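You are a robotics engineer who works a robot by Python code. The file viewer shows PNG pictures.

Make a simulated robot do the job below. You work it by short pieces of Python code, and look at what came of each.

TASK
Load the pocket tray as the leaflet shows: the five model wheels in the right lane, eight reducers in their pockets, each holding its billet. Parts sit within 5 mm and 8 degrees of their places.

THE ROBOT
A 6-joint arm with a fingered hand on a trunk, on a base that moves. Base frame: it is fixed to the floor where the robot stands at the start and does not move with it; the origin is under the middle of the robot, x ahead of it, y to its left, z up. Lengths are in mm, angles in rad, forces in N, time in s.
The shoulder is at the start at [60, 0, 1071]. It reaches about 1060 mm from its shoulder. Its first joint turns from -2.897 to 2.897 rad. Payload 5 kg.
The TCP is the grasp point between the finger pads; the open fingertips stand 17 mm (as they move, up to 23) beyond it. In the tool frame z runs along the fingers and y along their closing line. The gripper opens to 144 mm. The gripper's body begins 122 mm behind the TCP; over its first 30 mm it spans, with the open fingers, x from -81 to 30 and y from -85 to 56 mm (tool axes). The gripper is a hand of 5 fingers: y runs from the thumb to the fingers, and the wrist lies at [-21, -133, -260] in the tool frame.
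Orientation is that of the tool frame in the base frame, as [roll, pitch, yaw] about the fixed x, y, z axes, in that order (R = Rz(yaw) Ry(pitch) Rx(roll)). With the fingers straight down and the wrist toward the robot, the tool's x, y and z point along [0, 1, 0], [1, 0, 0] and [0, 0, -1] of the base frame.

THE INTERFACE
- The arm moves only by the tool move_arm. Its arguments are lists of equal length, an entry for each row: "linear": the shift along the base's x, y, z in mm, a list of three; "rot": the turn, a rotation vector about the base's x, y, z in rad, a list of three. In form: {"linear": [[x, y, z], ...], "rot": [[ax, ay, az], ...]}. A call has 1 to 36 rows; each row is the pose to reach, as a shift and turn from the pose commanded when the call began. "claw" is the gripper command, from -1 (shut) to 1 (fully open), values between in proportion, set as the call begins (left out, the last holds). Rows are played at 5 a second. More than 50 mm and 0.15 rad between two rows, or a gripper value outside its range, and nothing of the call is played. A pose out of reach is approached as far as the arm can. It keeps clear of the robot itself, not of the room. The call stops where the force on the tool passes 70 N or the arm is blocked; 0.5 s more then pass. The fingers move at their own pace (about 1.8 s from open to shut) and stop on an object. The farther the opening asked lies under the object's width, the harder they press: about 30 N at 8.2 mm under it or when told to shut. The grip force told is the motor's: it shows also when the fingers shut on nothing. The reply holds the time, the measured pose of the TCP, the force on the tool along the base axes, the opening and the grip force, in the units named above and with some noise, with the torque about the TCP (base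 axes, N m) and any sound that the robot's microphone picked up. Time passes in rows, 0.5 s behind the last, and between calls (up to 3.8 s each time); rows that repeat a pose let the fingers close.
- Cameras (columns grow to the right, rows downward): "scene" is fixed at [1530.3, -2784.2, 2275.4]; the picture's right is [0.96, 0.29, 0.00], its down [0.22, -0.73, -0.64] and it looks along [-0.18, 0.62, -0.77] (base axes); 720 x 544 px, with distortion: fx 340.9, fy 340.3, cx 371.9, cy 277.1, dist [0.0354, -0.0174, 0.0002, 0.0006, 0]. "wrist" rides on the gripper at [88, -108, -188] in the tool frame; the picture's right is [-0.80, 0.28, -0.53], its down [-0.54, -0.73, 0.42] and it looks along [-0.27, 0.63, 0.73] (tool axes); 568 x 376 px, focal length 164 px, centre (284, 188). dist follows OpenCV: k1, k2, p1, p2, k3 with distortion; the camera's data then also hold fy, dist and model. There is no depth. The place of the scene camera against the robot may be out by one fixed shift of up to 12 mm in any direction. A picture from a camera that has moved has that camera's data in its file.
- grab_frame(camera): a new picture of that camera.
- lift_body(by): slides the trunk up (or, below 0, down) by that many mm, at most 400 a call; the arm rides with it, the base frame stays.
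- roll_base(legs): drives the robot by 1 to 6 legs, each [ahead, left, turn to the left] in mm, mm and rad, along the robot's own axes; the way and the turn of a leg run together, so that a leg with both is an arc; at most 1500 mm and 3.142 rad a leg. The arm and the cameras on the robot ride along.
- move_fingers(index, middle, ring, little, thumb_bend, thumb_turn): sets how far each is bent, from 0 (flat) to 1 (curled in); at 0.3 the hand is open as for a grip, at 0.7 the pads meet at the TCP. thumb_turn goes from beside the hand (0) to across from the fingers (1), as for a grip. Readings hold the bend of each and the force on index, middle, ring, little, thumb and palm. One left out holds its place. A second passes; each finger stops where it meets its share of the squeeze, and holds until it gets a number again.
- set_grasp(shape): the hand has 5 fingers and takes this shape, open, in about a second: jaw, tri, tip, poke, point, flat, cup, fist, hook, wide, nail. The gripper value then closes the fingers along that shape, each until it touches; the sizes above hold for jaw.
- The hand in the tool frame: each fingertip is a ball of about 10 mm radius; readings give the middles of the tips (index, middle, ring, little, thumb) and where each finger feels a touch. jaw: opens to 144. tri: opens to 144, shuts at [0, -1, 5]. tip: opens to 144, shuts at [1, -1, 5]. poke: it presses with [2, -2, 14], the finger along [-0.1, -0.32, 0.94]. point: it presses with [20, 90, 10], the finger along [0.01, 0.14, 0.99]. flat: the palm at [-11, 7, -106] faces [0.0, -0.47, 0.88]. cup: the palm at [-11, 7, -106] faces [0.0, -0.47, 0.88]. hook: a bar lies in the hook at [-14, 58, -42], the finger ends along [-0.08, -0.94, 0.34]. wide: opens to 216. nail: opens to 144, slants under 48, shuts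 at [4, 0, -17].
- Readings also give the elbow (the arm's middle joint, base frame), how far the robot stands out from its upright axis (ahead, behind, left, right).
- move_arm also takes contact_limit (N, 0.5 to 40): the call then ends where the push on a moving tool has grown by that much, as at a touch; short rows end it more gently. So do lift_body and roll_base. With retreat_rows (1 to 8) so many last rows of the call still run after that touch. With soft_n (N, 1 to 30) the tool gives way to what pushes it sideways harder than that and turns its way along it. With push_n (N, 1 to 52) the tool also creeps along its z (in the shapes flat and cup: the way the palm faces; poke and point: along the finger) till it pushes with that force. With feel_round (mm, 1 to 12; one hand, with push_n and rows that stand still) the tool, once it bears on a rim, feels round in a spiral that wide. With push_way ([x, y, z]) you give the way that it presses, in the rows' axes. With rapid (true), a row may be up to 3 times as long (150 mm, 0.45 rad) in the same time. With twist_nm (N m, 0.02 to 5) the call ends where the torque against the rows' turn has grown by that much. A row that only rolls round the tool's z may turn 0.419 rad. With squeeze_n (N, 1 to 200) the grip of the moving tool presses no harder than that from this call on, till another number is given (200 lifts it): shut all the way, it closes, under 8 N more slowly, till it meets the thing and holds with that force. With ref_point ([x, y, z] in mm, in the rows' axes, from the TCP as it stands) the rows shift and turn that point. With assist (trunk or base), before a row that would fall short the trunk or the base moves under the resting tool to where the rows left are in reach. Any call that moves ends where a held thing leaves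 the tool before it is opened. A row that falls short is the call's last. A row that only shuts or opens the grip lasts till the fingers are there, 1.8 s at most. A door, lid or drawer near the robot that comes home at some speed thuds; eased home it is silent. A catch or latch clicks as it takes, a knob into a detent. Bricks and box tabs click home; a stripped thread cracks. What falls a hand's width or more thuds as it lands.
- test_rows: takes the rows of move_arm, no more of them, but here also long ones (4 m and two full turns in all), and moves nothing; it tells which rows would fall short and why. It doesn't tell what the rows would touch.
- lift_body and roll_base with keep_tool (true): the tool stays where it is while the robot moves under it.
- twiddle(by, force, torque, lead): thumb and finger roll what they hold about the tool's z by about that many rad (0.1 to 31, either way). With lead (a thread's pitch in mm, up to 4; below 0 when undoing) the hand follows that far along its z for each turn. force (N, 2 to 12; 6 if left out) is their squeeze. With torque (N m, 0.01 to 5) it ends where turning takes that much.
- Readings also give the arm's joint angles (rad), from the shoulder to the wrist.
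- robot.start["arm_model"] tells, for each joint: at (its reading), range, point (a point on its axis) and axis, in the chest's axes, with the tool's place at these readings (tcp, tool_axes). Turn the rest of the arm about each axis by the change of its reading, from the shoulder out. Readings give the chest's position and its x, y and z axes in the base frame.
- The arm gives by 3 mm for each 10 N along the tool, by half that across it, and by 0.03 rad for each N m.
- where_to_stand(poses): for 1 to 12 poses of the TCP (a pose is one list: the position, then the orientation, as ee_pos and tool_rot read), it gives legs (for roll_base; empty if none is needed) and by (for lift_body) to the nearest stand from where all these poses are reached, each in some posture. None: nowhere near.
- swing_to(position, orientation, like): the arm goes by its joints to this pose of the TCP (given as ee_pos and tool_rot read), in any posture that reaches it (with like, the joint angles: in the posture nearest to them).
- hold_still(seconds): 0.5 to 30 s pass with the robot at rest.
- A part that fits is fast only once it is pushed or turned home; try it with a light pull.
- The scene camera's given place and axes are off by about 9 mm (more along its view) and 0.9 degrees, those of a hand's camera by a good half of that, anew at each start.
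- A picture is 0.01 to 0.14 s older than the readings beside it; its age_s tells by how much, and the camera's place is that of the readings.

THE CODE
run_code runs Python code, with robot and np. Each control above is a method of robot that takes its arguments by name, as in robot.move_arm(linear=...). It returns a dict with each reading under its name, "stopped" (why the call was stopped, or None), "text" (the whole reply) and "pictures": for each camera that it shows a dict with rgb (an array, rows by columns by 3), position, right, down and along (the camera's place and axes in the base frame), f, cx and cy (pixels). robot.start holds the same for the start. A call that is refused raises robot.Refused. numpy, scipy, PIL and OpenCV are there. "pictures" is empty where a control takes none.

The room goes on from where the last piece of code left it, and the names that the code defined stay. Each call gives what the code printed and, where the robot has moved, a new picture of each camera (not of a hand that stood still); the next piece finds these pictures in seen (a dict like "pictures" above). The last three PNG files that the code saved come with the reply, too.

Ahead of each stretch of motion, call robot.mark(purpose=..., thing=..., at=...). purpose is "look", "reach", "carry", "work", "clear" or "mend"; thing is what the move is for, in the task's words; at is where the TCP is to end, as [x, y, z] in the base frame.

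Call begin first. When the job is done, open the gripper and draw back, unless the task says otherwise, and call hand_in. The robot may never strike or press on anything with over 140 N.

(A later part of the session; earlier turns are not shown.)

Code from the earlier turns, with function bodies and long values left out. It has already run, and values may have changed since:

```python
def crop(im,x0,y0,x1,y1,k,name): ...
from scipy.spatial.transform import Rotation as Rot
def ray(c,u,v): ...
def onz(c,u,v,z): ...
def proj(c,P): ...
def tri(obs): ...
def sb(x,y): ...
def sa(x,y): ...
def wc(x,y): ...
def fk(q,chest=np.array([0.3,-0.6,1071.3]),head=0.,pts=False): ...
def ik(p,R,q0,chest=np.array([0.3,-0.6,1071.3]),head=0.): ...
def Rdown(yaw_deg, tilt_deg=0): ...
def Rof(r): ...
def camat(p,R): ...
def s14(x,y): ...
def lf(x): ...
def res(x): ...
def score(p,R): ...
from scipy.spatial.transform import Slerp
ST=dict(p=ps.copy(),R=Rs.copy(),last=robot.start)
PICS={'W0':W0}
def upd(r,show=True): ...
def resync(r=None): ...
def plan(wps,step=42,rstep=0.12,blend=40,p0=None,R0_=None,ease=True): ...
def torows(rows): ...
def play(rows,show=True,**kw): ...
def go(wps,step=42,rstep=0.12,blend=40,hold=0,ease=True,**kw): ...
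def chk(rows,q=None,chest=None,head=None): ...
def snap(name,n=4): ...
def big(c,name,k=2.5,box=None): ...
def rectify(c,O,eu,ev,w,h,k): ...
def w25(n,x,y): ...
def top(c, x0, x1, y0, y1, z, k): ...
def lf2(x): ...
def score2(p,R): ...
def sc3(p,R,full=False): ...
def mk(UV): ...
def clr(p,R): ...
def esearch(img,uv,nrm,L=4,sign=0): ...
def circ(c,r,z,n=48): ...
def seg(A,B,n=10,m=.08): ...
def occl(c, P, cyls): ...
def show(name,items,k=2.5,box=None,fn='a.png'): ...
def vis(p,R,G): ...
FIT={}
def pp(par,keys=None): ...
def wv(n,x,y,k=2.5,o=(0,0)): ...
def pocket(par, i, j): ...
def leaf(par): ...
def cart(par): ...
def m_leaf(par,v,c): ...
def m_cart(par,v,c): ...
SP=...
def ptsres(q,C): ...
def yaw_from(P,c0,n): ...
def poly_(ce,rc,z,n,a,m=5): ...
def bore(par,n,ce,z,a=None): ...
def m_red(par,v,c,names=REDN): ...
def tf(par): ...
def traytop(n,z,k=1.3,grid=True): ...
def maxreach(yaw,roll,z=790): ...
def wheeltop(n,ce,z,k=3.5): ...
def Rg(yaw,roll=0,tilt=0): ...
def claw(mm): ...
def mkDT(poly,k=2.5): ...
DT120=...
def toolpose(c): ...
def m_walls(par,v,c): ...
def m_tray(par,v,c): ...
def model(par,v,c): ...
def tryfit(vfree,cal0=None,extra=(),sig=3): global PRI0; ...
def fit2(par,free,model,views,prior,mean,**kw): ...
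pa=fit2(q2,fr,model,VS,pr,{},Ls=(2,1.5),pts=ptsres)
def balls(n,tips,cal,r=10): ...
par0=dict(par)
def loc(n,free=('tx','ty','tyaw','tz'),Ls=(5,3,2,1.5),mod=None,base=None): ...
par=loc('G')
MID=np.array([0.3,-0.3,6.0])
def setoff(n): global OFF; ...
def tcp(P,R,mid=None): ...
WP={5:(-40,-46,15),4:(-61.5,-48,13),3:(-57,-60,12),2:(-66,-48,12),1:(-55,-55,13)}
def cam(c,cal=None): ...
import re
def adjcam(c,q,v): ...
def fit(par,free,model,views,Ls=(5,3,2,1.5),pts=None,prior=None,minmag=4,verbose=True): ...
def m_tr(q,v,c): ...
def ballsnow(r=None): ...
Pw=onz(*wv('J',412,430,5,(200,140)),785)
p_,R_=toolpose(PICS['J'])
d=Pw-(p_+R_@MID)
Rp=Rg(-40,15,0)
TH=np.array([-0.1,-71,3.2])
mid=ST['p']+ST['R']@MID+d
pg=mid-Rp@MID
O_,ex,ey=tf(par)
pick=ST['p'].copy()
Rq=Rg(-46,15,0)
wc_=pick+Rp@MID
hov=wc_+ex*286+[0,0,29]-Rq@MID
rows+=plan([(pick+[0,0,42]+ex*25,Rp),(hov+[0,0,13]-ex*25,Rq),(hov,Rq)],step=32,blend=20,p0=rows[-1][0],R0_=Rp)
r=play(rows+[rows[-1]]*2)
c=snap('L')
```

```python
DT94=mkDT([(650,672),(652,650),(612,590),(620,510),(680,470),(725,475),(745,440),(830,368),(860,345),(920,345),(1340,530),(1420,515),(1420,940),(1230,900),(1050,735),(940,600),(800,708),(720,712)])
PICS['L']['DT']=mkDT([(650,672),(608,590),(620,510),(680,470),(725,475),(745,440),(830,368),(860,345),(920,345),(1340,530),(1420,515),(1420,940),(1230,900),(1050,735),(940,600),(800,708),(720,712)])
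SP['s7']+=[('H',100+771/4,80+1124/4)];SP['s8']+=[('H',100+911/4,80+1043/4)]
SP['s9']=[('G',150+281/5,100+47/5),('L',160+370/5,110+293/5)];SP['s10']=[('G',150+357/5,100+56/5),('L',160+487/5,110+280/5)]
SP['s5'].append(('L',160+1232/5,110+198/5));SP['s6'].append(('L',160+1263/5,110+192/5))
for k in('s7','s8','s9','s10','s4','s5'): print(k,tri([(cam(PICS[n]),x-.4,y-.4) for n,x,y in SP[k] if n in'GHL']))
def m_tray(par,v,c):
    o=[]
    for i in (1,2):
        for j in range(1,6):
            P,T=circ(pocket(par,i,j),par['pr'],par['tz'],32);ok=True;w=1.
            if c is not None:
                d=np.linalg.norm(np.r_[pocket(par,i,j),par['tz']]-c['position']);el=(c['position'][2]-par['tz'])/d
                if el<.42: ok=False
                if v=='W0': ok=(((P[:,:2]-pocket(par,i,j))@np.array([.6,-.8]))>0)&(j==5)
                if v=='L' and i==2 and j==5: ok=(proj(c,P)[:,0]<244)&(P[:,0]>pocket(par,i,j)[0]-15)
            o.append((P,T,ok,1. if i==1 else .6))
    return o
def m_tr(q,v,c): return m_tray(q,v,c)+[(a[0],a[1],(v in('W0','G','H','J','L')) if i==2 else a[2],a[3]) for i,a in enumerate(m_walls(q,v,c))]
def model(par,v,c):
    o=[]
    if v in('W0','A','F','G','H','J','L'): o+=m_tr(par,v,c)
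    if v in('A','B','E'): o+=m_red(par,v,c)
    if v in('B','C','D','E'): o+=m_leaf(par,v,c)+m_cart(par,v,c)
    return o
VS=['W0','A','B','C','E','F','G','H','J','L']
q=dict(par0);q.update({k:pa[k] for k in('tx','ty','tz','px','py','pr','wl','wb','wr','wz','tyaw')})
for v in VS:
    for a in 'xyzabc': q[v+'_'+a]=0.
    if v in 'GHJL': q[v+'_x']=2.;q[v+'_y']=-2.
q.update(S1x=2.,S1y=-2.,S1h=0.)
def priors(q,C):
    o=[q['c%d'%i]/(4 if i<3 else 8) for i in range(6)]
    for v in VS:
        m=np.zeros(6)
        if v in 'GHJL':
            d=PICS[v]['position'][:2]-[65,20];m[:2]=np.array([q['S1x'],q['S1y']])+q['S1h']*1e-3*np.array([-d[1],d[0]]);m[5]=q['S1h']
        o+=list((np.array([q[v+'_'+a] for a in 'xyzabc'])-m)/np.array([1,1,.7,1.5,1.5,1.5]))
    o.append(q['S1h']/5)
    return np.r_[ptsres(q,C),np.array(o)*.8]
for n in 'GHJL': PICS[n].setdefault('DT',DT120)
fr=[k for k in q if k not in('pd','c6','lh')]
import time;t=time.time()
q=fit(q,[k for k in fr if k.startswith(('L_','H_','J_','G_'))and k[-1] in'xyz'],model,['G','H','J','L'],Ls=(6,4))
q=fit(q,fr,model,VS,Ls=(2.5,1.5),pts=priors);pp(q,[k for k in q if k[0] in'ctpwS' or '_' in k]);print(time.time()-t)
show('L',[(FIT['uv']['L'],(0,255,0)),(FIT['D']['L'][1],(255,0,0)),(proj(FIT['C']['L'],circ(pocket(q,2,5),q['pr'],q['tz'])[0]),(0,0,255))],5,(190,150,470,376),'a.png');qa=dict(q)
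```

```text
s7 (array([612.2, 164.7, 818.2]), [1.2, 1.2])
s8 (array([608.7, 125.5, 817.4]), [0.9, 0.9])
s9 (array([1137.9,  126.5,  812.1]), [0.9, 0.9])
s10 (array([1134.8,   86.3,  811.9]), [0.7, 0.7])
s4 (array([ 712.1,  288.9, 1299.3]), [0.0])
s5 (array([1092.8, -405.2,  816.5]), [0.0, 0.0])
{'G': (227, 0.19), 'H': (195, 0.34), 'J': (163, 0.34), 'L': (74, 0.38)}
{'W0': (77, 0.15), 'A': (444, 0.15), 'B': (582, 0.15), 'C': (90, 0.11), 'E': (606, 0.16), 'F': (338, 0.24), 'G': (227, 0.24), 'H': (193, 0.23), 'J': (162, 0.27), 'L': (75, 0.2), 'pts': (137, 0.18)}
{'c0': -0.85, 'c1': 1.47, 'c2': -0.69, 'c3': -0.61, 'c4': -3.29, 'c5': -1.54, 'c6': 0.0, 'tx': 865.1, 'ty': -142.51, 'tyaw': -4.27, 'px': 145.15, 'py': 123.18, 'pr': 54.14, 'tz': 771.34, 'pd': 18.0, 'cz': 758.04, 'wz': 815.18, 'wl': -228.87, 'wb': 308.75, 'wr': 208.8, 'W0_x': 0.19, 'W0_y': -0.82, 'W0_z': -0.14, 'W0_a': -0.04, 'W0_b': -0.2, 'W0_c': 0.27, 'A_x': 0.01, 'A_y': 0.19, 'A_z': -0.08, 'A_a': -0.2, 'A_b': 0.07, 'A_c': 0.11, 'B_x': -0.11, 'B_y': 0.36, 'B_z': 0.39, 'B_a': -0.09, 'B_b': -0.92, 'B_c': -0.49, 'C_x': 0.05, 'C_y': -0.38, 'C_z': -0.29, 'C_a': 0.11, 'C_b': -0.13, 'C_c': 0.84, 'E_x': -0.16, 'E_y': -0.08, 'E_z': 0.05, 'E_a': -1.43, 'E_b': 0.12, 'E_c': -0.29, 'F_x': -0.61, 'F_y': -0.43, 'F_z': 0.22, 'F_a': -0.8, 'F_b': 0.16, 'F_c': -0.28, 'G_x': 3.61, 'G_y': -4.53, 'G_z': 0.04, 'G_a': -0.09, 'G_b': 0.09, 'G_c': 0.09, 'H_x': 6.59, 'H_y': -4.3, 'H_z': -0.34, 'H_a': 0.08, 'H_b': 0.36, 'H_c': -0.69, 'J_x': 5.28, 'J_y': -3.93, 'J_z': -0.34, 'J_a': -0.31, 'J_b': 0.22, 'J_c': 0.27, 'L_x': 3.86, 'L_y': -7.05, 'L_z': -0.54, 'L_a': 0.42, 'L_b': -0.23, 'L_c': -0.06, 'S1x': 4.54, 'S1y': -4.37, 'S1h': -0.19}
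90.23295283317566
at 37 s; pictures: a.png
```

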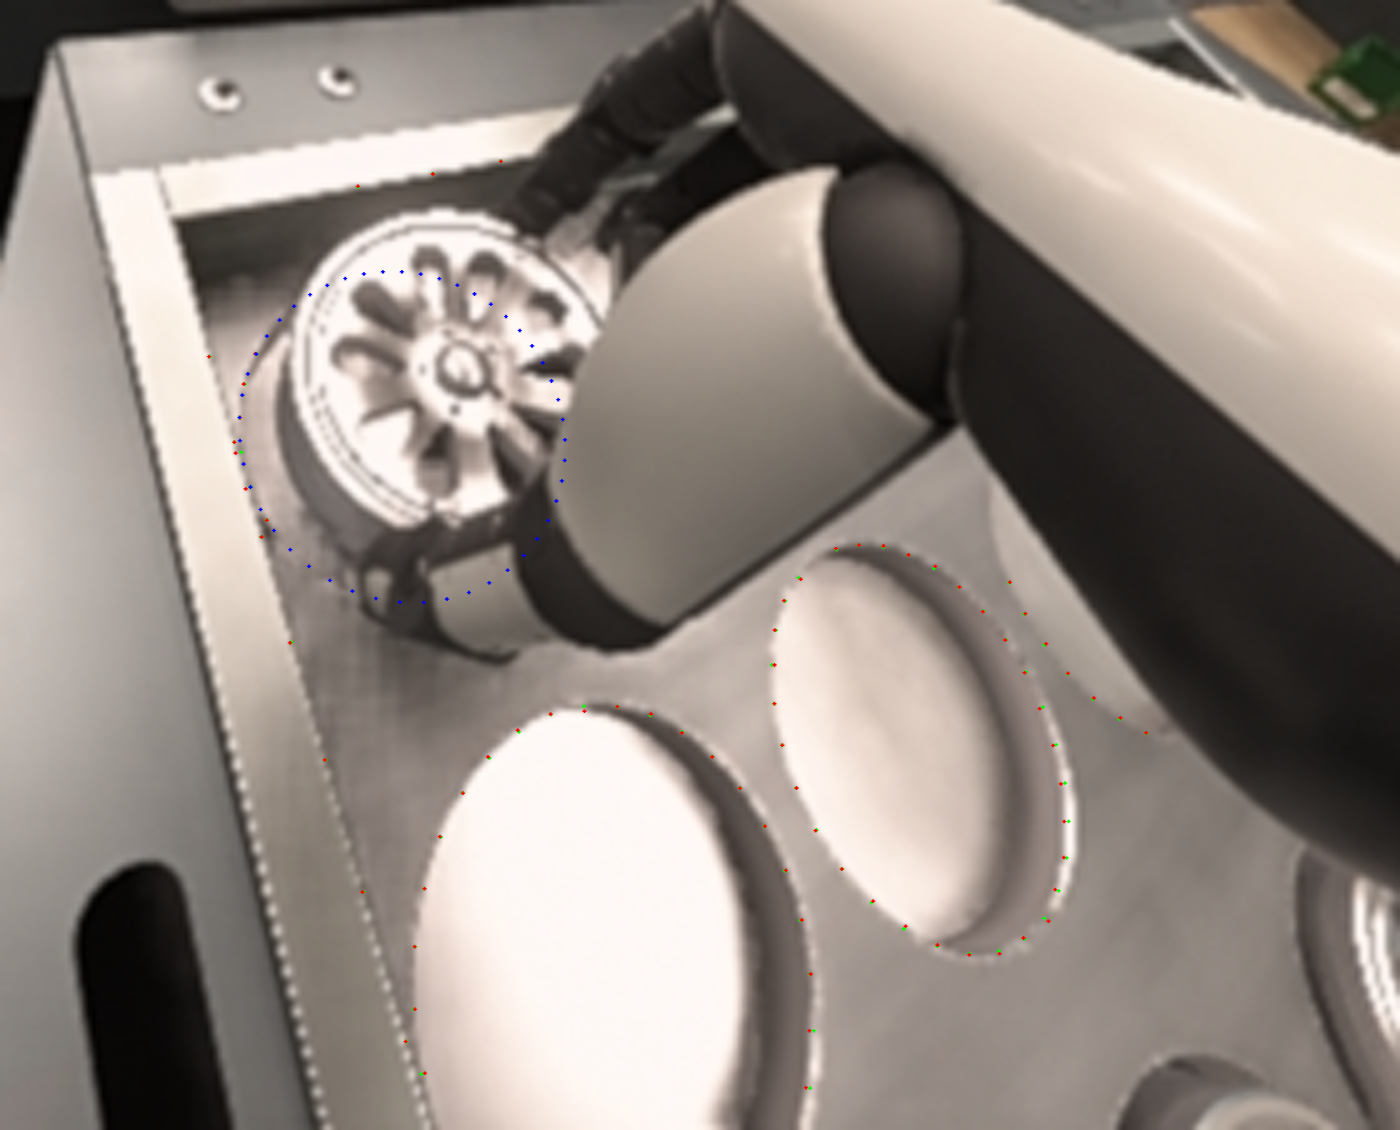

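```python
CAL=np.array([qa['c%d'%i] for i in range(7)])
par0={k:v for k,v in qa.items() if '_' not in k}
par=dict(par0);par['tx']-=qa['L_x'];par['ty']-=qa['L_y'];par['tz']-=qa['L_z']
def intool(n,u,v,y=None,z=None):
    p_,R_=toolpose(PICS[n]);o,d=ray(cam(PICS[n]),u,v);o=R_.T@(o-p_);d=R_.T@d
    return o+d*((y-o[1])/d[1] if y is not None else (z-o[2])/d[2])
for n,uv in(('L',(190+462/5-.4,150+371/5-.4)),('K',(200+412/5-.4,140+416/5-.4))):
    h=intool(n,*uv,y=-1.2);p_,R_=toolpose(PICS[n]);print(n,h,p_+R_@h)
h=intool('L',190+462/5-.4,150+371/5-.4,y=-1.2);p_,R_=toolpose(PICS['L']);W=p_+R_@h
d=pocket(par,2,5)-W[:2];print('pocket',pocket(par,2,5),'d',d,'left pocket',pocket(par0,0,5)-[5.3,-4])
def m_wheel(q,v,c):
    P,T=circ((q['wx'],q['wy']),q['wr_'],q['wz_'],48);return [(P,T,True,1.)]
PICS['L']['DTs']=PICS['L']['DT'];PICS['L']['DT']=mkDT([(650,672),(660,635),(730,610),(762,520),(790,490),(725,475),(745,440),(830,368),(860,345),(920,345),(1340,530),(1420,515),(1420,940),(1230,900),(1050,735),(940,600),(800,708),(720,712)]);DTW=PICS['L']['DT']
qw=fit(dict(wx=W[0],wy=W[1],wz_=W[2]+1,wr_=50.),['wx','wy','wr_'],m_wheel,['L'],Ls=(2,1.5));pp(qw)
show('L',[(FIT['uv']['L'],(0,255,0)),(FIT['D']['L'][1],(255,0,0)),(proj(cam(PICS['L']),circ((qw['wx'],qw['wy']),qw['wr_'],qw['wz_']-30)[0]),(0,0,255))],10,(225,175,335,285),'a.png');
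```

```text
L [-0.6 -1.2  8.4] [1021.7   96.9  815.3]
K [ 1.  -1.2  6. ] [733.5 120.3 786.7]
pocket [1024.3   99.4] d [2.6 2.5] left pocket [733.4 118. ]
{'L': (26, 0.18)}
{'wx': 1023.28, 'wy': 93.35, 'wz_': 816.33, 'wr_': 51.03}
at 37 s; pictures: a.png
```

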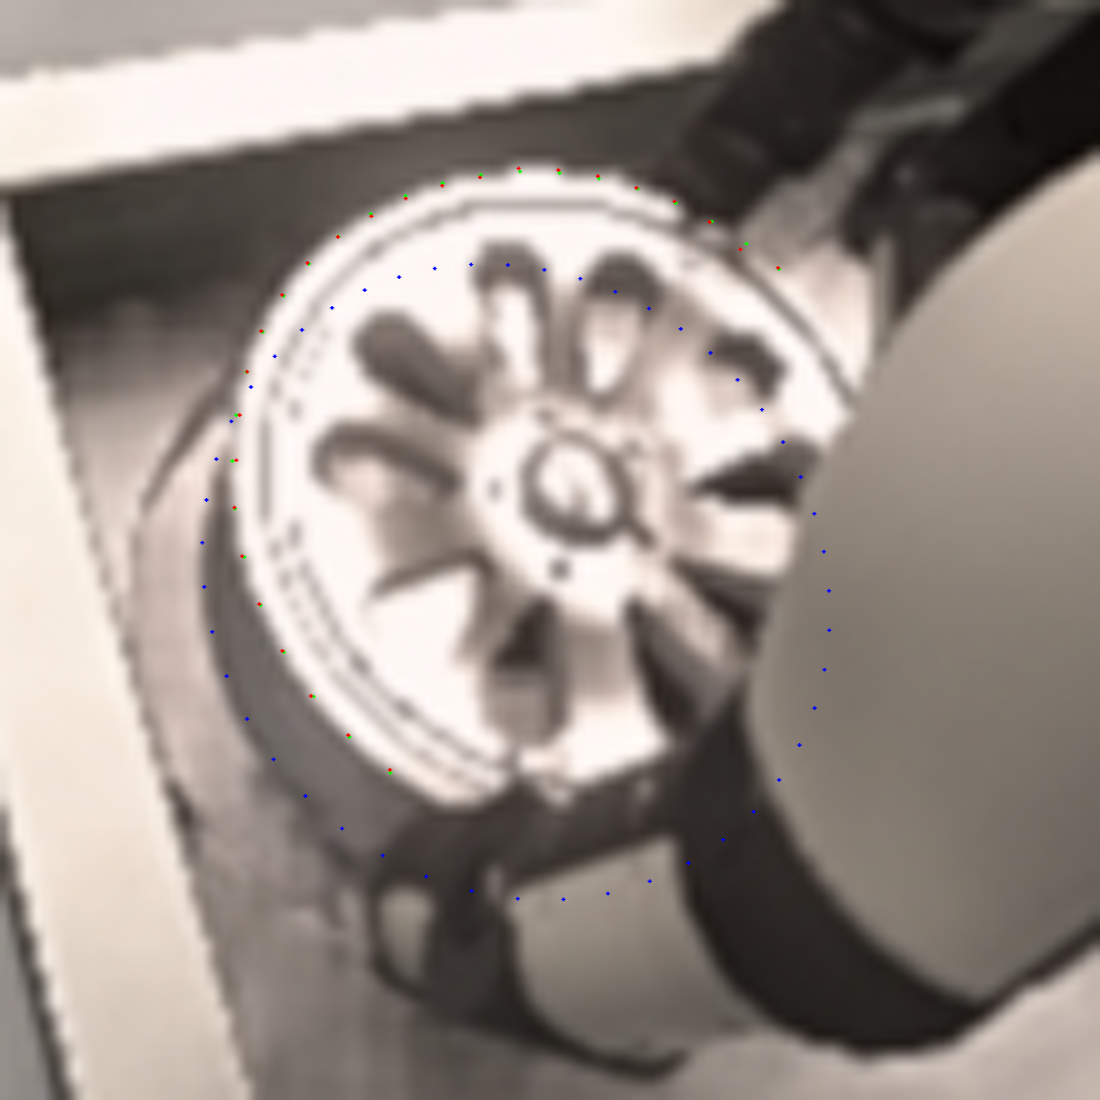

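```python
p=ST['p']+[2.6,2.8,0]
rows=plan([(p+[0,0,-6],Rq),(p+[0,0,-35],Rq)],step=5,ease=False,blend=2)
r=play(rows,contact_limit=5,show=False);print(r['wrist_force'],r['ee_pos'],r['opening'])
c=snap('M');c['DT']=DT94;big(c,'a.png',5,(200,140,380,320))
```

```text
clock: 39.8
ee_pos: [1020.6, 99.5, 791.7]
tool_rot: [3.13, -0.262, 0.768]
wrist_force: [-0.6, -1.0, -4.6]
ft_torque: [0.1, 0.05, 0.07]
opening: 92.6
grip_force: 19.9
shape: tip
bend: [0.44, 1.0, 1.0, 1.0, 0.45, 0.99]
finger forces: [19.6, 0.0, 0.0, 0.0, 19.8, 0.0]
fingertips: [[0.2, 56.4, 5.7], [-11.5, -3.5, -84.0], [-36.1, -5.6, -93.2], [-53.0, -8.3, -100.1], [0.3, -59.3, 4.6]]
touch: [[-1.3, 50.0, 5.6], -, -, -, [0.9, -51.9, 5.1]]
joint angles: [-0.155, 1.246, 0.0, 0.681, -0.84, 0.834, 1.201]
elbow: [464.6, 72.7, 1144.4]
joints allow a turn about the tool's z of: [0.175, -0.524]
trunk travel left (down, up): [-480.0, 110.0]
robot x, y, heading: [65.1, 15.3, -0.001]
stands out: [1015.0, 319.0, 319.0, 319.0]
chest position: [67.8, 21.8, 1070.8]
chest axes: [[1.0, 0.0, -0.0024], [0.0, 1.0, -0.0007], [0.0024, 0.0007, 1.0]]
stopped in row 8: the force on the tool changed by as much as was asked; the commanded pose now lies on the row's line, as far along as the tool got
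[-0.6, -1.0, -4.6] [1020.6, 99.5, 791.7] 92.6
at 40 s; pictures: scene, wrist, a.png
```

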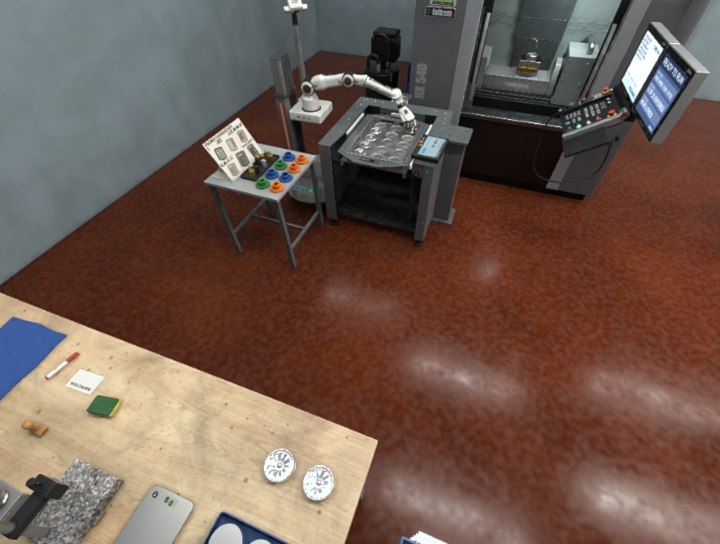

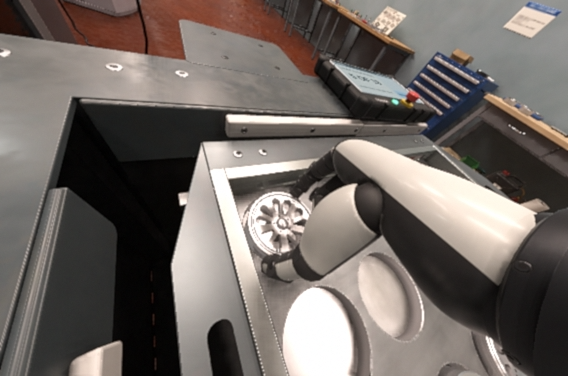

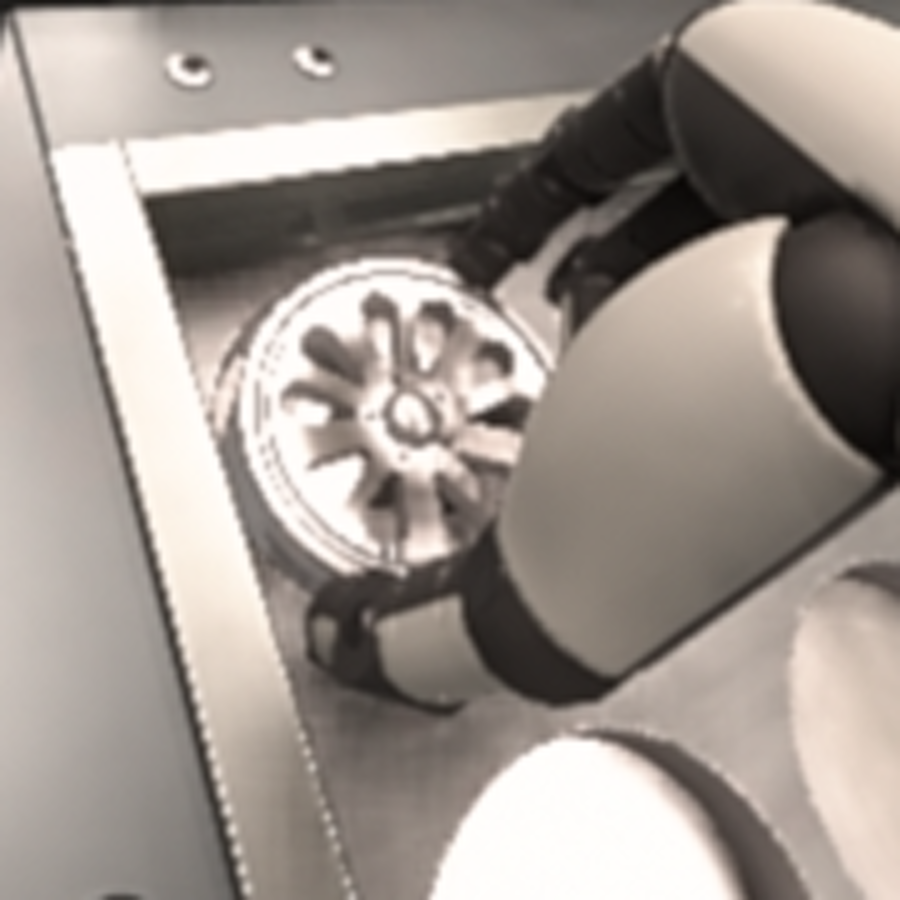

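```python
def m_loc(q,v,c): return m_tray(q,v,c)+[(a[0],a[1],True,a[3]) for a in m_walls(q,v,c)]
def m_tray(par,v,c):
    o=[]
    for i in range(3):
        for j in range(1,6):
            if (i,j) in FULL: continue
            P,T=circ(pocket(par,i,j),par['pr'],par['tz'],32);ok=True
            if c is not None:
                d=np.linalg.norm(np.r_[pocket(par,i,j),par['tz']]-c['position']);el=(c['position'][2]-par['tz'])/d
                ok=np.full(len(P),el>.42)
                cy=[tuple(pocket(par,a,b))+(52 if k=='W' else 31,par['tz'],par['tz']+(20 if k=='W' else 25 if k=='R' else 55)) for (a,b),k in FULL.items()]
                ok&=~occl(c,P,cy)
                O,ex,ey=tf(par);s=(par['wz']-P[:,2])/(c['position'][2]-P[:,2]);Q=P+s[:,None]*(c['position']-P)-O
                ok&=(Q@ex>par['wl']+3)&(Q@ey<par['wb']-3)&(Q@ey>-322)
            o.append((P,T,ok,1.))
    return o
FULL={(0,j):'W' for j in range(1,5)};FULL[(2,5)]='W'
def loc(n,free=('tx','ty'),Ls=(5,3,1.5),base=None):
    q=fit(base or par,list(free),m_loc,[n],Ls=Ls);pp(q,free);return q
WMID=np.array([0.2,-1.0,5.0])
def to_wheel(j,frm_open=108):
    Rp=Rg(WP[j][0],WP[j][2]);g=np.r_[pocket(par,0,j),787.5]-Rp@WMID;p=ST['p'].copy();R=ST['R']
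    robot.mark(purpose='clear',thing='model wheel',at=(p+[0,0,35]).tolist())
    rows=[(p,R)]*2+plan([(p+[0,0,30],R)],step=15,ease=False)
    r=play(rows,claw=claw(frm_open),show=False)
    robot.mark(purpose='reach',thing='model wheel',at=g.tolist())
    u=(g-p)/np.linalg.norm(g-p)
    rows=plan([(p+[0,0,48]+u*30,R),(g+[0,0,45]-u*30,Rp),(g+[0,0,22],Rp)],step=36,blend=20);chk(rows)
    r=play(rows+[rows[-1]],claw=claw(117));n='w%d'%j;c=snap(n);c['DT']=DT120;q=loc(n)
    p_,R_=toolpose(c);d=pocket(q,0,j)-(p_+R_@WMID)[:2];print('d',d,'tool',p_)
    show(n,[(FIT['uv'][n],(0,255,0)),(proj(cam(c),circ(pocket(q,0,j),50,q['tz']+19)[0]),(0,0,255))],4,(100,80,420,370),'a.png')
    return d
d=to_wheel(4)
```

```text
err 0.0 maxdq 0.23 end [-0.1  0.5  0.   2.  -1.4  0.6  2.2] min [-0.1  0.5  0.   0.8 -1.4  0.6  1.2] max [-0.1  1.1  0.   2.  -0.8  0.8  2.2]
t 44.6 stop None p [726.6, -2.9, 815.5] F [0.0, 0.0, -0.5] T [0.01, -0.04, 0.02] open 114.5 grip 0.1 ff [0.1, 0.0, 0.0, 0.0, 0.0, 0.0] {}
{'w4': (321, 0.47)}
{'tx': 860.01, 'ty': -138.72}
d [-0.3 -3.4] tool [724.   -3.2 816.7]
at 45 s; pictures: scene, wrist, a.png
```

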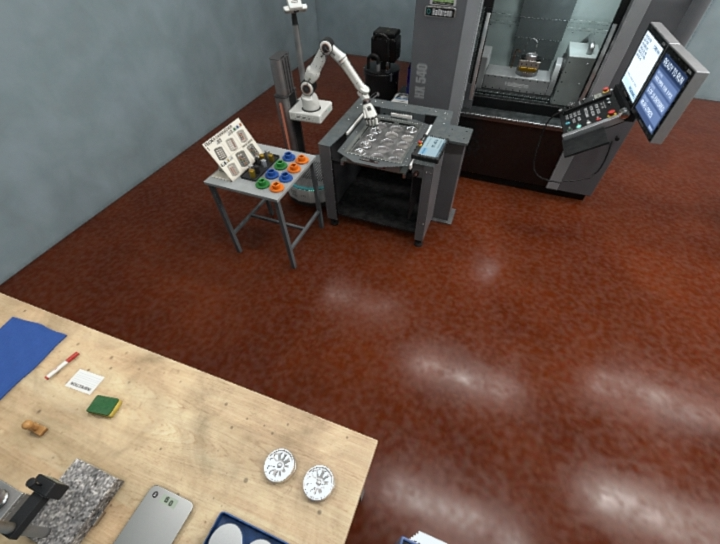

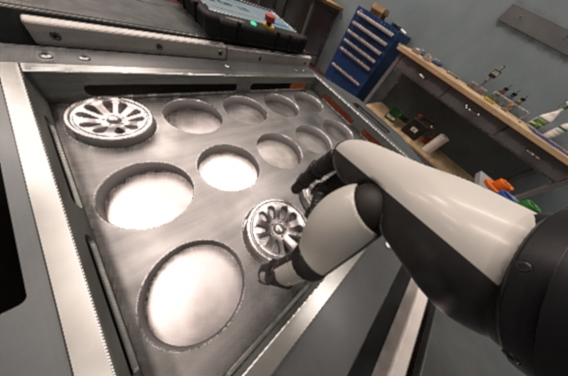

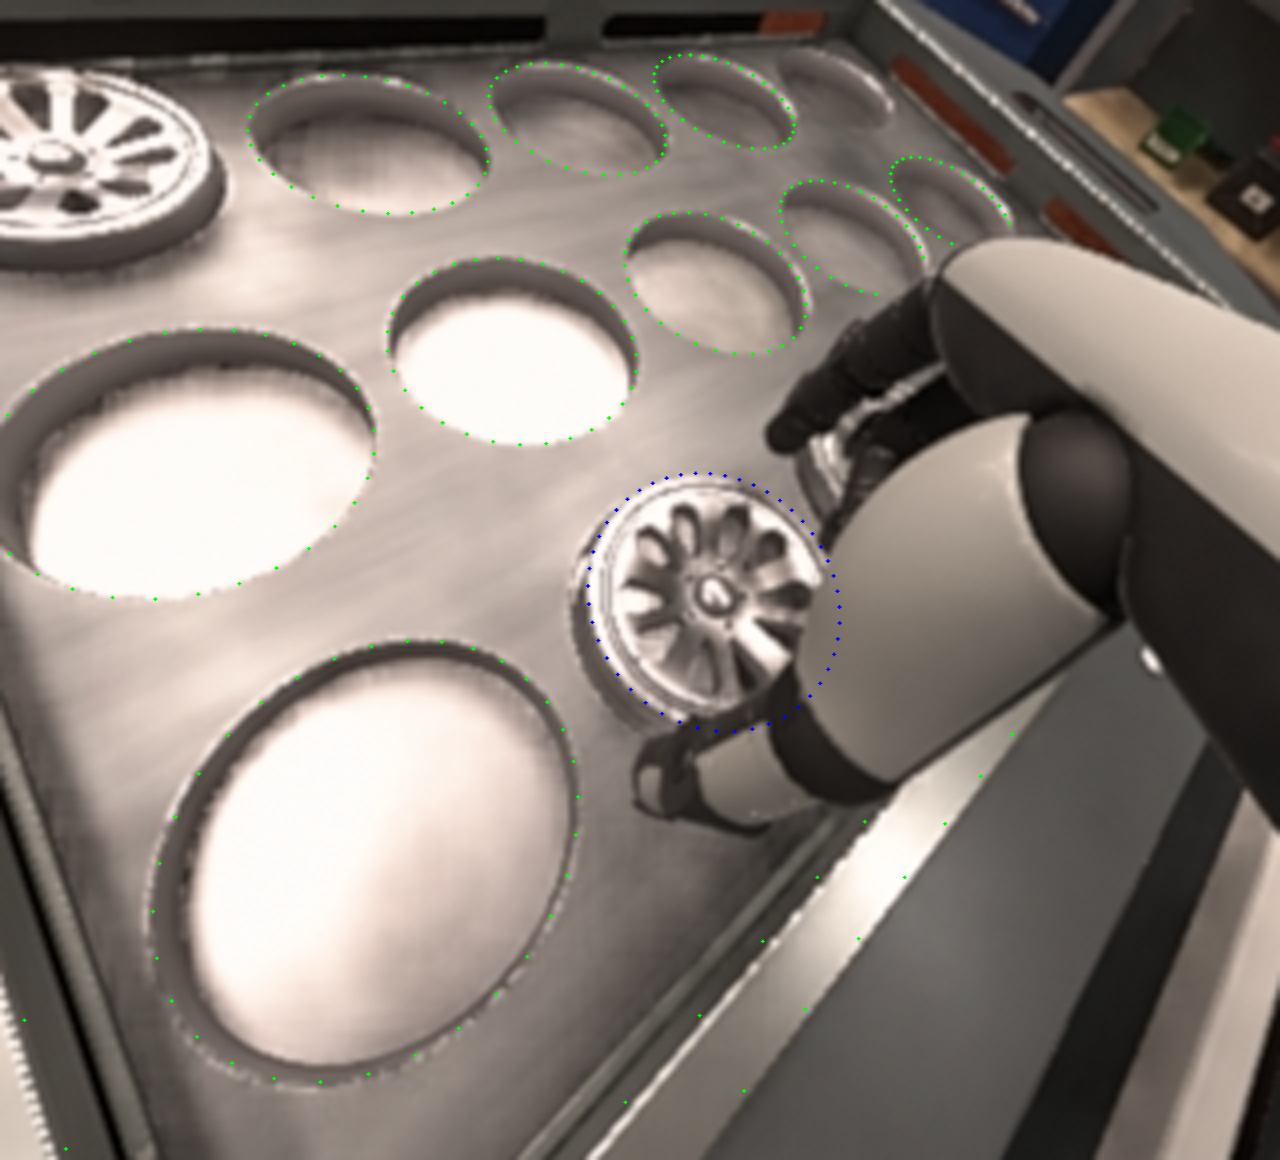

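```python
def short(r): print(' ',r['clock'],'STOP' if r['stopped'] else 'ran',r['ee_pos'],'F',r['wrist_force'],'open',r['opening'],'ff',r['finger forces'],r.get('touch',''))
def play(rows,show=True,**kw):
    for i in range(0,len(rows),36):
        ch=rows[i:i+36]
        r=robot.move_arm(**torows(ch),**kw);ST['last']=r
        if show: short(r)
        extra=[l for l in r['text'].split('\n') if re.search('sound|heard|thud|click|short|left the|slip',l)]
        if extra: print('  !!',extra)
        if r['stopped']:
            resync(r)
            if 'as much as was asked' not in r['stopped']: print('  !!',r['stopped'])
            return r
        ST['p'],ST['R']=ch[-1][0].copy(),ch[-1][1].copy()
    return r
def pick_wheel(j,d):
    R=ST['R'].copy();p=ST['p']+np.r_[d,0]
    r=play(plan([(p+[0,0,-6],R),(p+[0,0,-26],R)],step=4.5,ease=False,blend=2),contact_limit=3)
    if not r['stopped'] or r['ee_pos'][2]>795.5: print('unexpected height');return None
    r=play([(ST['p'].copy(),ST['R'].copy())],claw=-1,squeeze_n=22)
    if not 90<r['opening']<99: print('unexpected grip');return None
    zp=r['ee_pos'][2];pick=ST['p'].copy();Rp=ST['R'].copy();Rq=Rg(WP[j][1],WP[j][2]);O_,ex,ey=tf(par)
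    hov=pick+Rp@WMID+ex*2*par['px']+[0,0,28]-Rq@WMID
    rows=plan([(pick+[0,0,22],Rp)],step=9,ease=False)
    rows+=plan([(pick+[0,0,42]+ex*25,Rp),(hov+[0,0,13]-ex*25,Rq),(hov,Rq)],step=32,blend=20,p0=rows[-1][0],R0_=Rp);chk(rows)
    robot.mark(purpose='carry',thing='model wheel',at=(hov-[0,0,28]).tolist())
    r=play(rows+[rows[-1]]*2);del FULL[(0,j)]
    n='h%d'%j;c=snap(n);c['DT']=PICS['L']['DTs'];q=loc(n)
    p_,R_=toolpose(c);ft=np.array(r['fingertips']);W=p_+R_@np.array([0,(ft[0,1]+ft[4,1])/2+.3,3.])
    c['DT']=DTW;qw=fit(dict(wx=W[0],wy=W[1],wz_=W[2],wr_=50.),['wx','wy','wz_'],m_wheel,[n],Ls=(3,1.5));pp(qw)
    Wv=np.array([qw['wx'],qw['wy'],qw['wz_']]);print('pinch',W,'lip in tool',R_.T@(Wv-p_),'pocket',pocket(q,2,j))
    show(n,[(FIT['uv'][n],(0,255,0)),(proj(cam(c),circ(pocket(q,2,j),q['pr'],q['tz'])[0]),(0,0,255))]+[(proj(cam(c),circ(pocket(q,1,k),q['pr'],q['tz'])[0]),(255,0,0)) for k in range(1,6)],4,(130,100,450,376),'a.png')
    return zp,pocket(q,2,j)-W[:2],pocket(q,2,j)-Wv[:2]
o=pick_wheel(4,d);print(o)
```

```text
46.3 ran [726.1, -7.6, 790.7] F [0.6, 0.0, 2.5] open 114.6 ff [0.3, 0.0, 0.1, 0.0, 1.6, 0.0] [[-7.3, 74.2, 14.0], None, None, None, [-7.9, -77.3, 14.8]]
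unexpected height
None
at 46 s; pictures: scene, wrist
```

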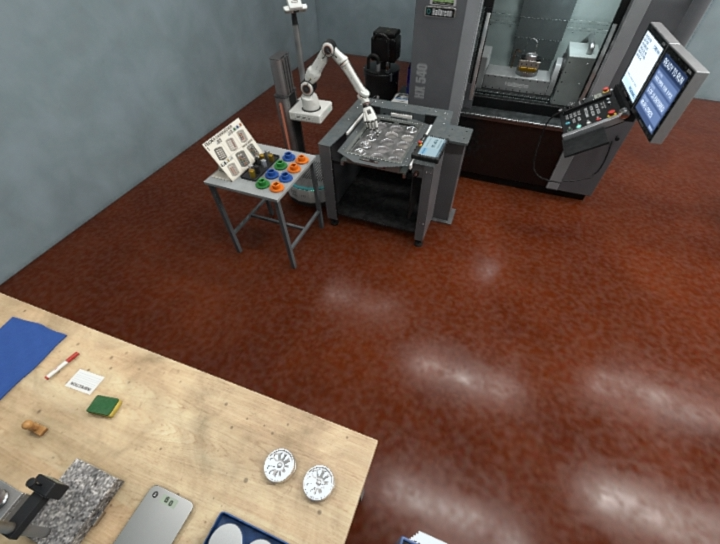

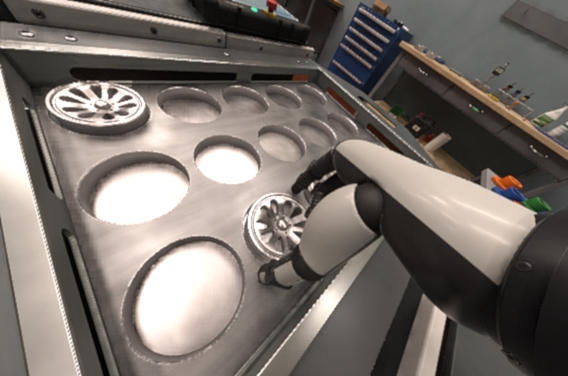

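```python
def pick_wheel(j,d=None):
    R=ST['R'].copy()
    if d is not None:
        p=ST['p']+np.r_[d,0]
        r=play(plan([(p+[0,0,-6],R),(p+[0,0,-25.5],R)],step=4.5,ease=False,blend=2),contact_limit=3)
        if r['ee_pos'][2]>793.5: print('unexpected height');return None
    r=play([(ST['p'].copy(),ST['R'].copy())],claw=-1,squeeze_n=22)
    if not 90<r['opening']<99: print('unexpected grip');return None
    zp=r['ee_pos'][2];pick=ST['p'].copy();Rp=ST['R'].copy();Rq=Rg(WP[j][1],WP[j][2]);O_,ex,ey=tf(par)
    hov=pick+Rp@WMID+ex*2*par['px']+[0,0,29]-Rq@WMID
    rows=plan([(pick+[0,0,22],Rp)],step=9,ease=False)
    rows+=plan([(pick+[0,0,42]+ex*25,Rp),(hov+[0,0,13]-ex*25,Rq),(hov,Rq)],step=32,blend=20,p0=rows[-1][0],R0_=Rp);chk(rows)
    robot.mark(purpose='carry',thing='model wheel',at=(hov-[0,0,28]).tolist())
    r=play(rows+[rows[-1]]*2);del FULL[(0,j)]
    n='h%d'%j;c=snap(n);c['DT']=PICS['L']['DTs'];q=loc(n)
    p_,R_=toolpose(c);ft=np.array(r['fingertips']);W=p_+R_@np.array([0,(ft[0,1]+ft[4,1])/2+.3,3.])
    c['DT']=DTW;qw=fit(dict(wx=W[0],wy=W[1],wz_=W[2],wr_=50.),['wx','wy','wz_'],m_wheel,[n],Ls=(3,1.5));pp(qw)
    Wv=np.array([qw['wx'],qw['wy'],qw['wz_']]);print('pinch',W,'lip in tool',R_.T@(Wv-p_),'pocket',pocket(q,2,j))
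    show(n,[(FIT['uv'][n],(0,255,0)),(proj(cam(c),circ(pocket(q,2,j),q['pr'],q['tz'])[0]),(0,0,255))]+[(proj(cam(c),circ(pocket(q,1,k),q['pr'],q['tz'])[0]),(255,0,0)) for k in range(1,6)],4,(130,100,450,376),'a.png')
    return zp,pocket(q,2,j)-W[:2],pocket(q,2,j)-Wv[:2]
snap('w4b')['DT']=DT120
o=pick_wheel(4);print(o)
```

```text
47.0 ran [725.8, -6.4, 790.5] F [-1.4, 2.1, 3.5] open 98.7 ff [1.6, 0.1, 0.0, 0.0, 3.9, 0.0] [[-6.8, 65.0, 14.8], None, None, None, [-4.7, -62.1, 9.3]]
err 0.0 maxdq 0.20 end [ 0.   1.2  0.   0.7 -0.8  0.8  1. ] min [-0.1  0.5  0.   0.7 -1.5  0.6  1. ] max [ 0.   1.2  0.   2.  -0.8  0.8  2.3]
  50.7 ran [1017.0, -31.6, 817.7] F [-1.0, -0.1, -0.1] open 0.0 ff [0.0, 0.0, 0.0, 0.1, 0.0, 0.0] 
{'h4': (84, 0.28)}
{'tx': 863.01, 'ty': -136.14}
{'h4': (19, 0.61)}
{'wx': 1013.21, 'wy': -24.83, 'wz_': 822.42, 'wr_': 50.0}
pinch [1014.1  -28.9  814.9] lip in tool [ 3.7 -5.5 -3.9] pocket [1016.9  -24.1]
(790.5, array([2.9, 4.8]), array([3.7, 0.7]))
at 51 s; pictures: scene, wrist, a.png
```

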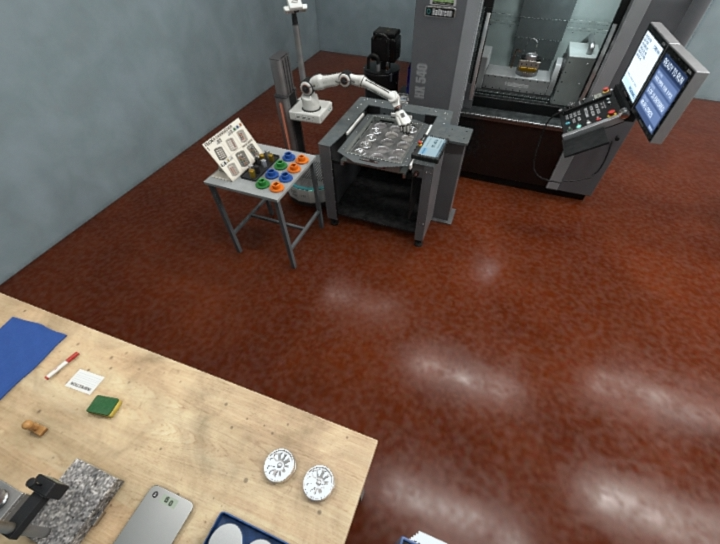

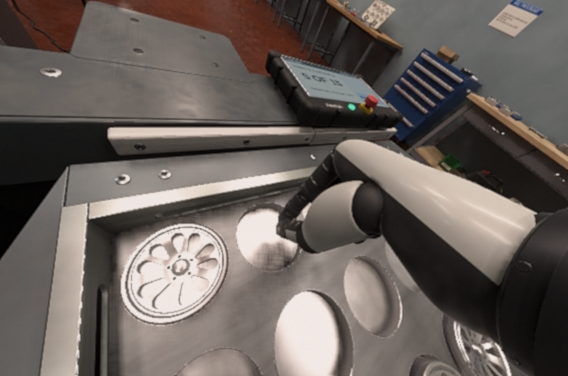

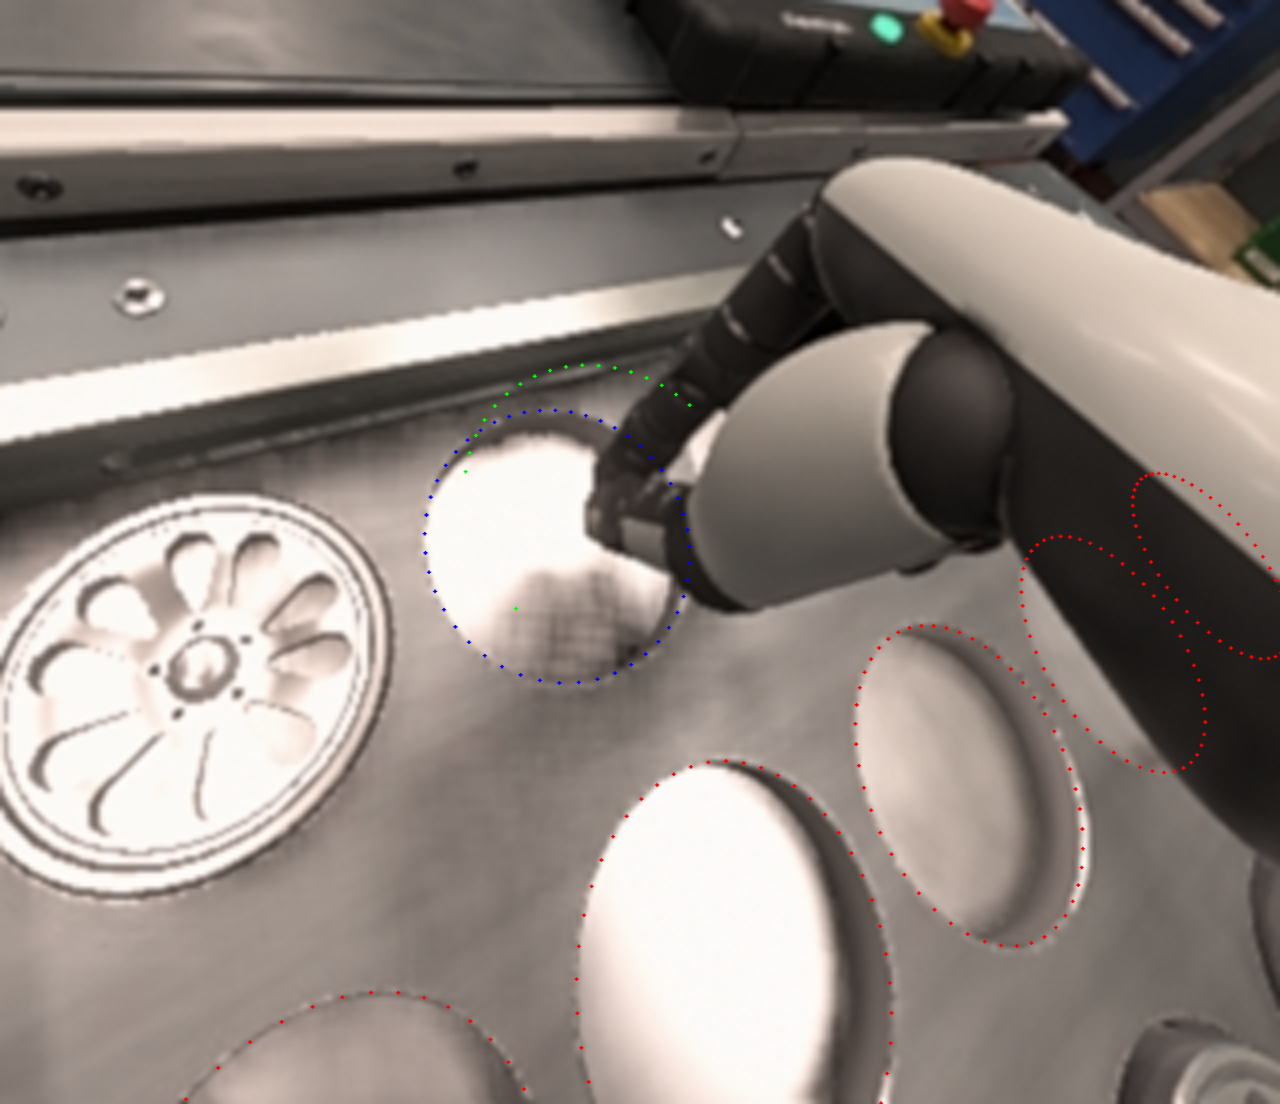

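```python
FULL[(0,4)]='W';j=4
Rp=Rg(WP[j][0],WP[j][2]);g=np.r_[pocket(par,0,j)+[-.3,-3.4],787.5]-Rp@WMID;p=ST['p'].copy();u=(g-p)/np.linalg.norm(g-p)
robot.mark(purpose='mend',thing='model wheel',at=g.tolist())
rows=plan([(p+[0,0,18]+u*60,Slerp([0,1],Rot.from_matrix([ST['R'],Rp]))(.2).as_matrix()),(g+[0,0,45]-u*30,Rp),(g+[0,0,24],Rp)],step=34,blend=20);chk(rows)
r=play(rows+[rows[-1]],claw=claw(117));n='w4c';c=snap(n);c['DT']=DT120;q=loc(n)
p_,R_=toolpose(c);d=pocket(q,0,j)-(p_+R_@WMID)[:2];print('d',d,'tool',p_)
show(n,[(FIT['uv'][n],(0,255,0)),(proj(cam(c),circ(pocket(q,0,j),50,q['tz']+19)[0]),(0,0,255))],4,(100,80,420,370),'a.png');
```

```text
err 0.0 maxdq 0.21 end [-0.1  0.5  0.   2.  -1.4  0.6  2.2] min [-0.1  0.5  0.   0.9 -1.4  0.6  1.1] max [-0.   1.1  0.   2.  -0.8  0.8  2.2]
  53.3 ran [724.8, -7.3, 818.1] F [0.1, -0.8, 0.5] open 120.2 ff [0.0, 0.1, 0.0, 0.0, 0.0, 0.0] 
{'w4c': (319, 0.33)}
{'tx': 858.52, 'ty': -138.49}
d [-0.2  0.6] tool [722.5  -6.9 817.7]
at 53 s; pictures: scene, wrist, a.png
```

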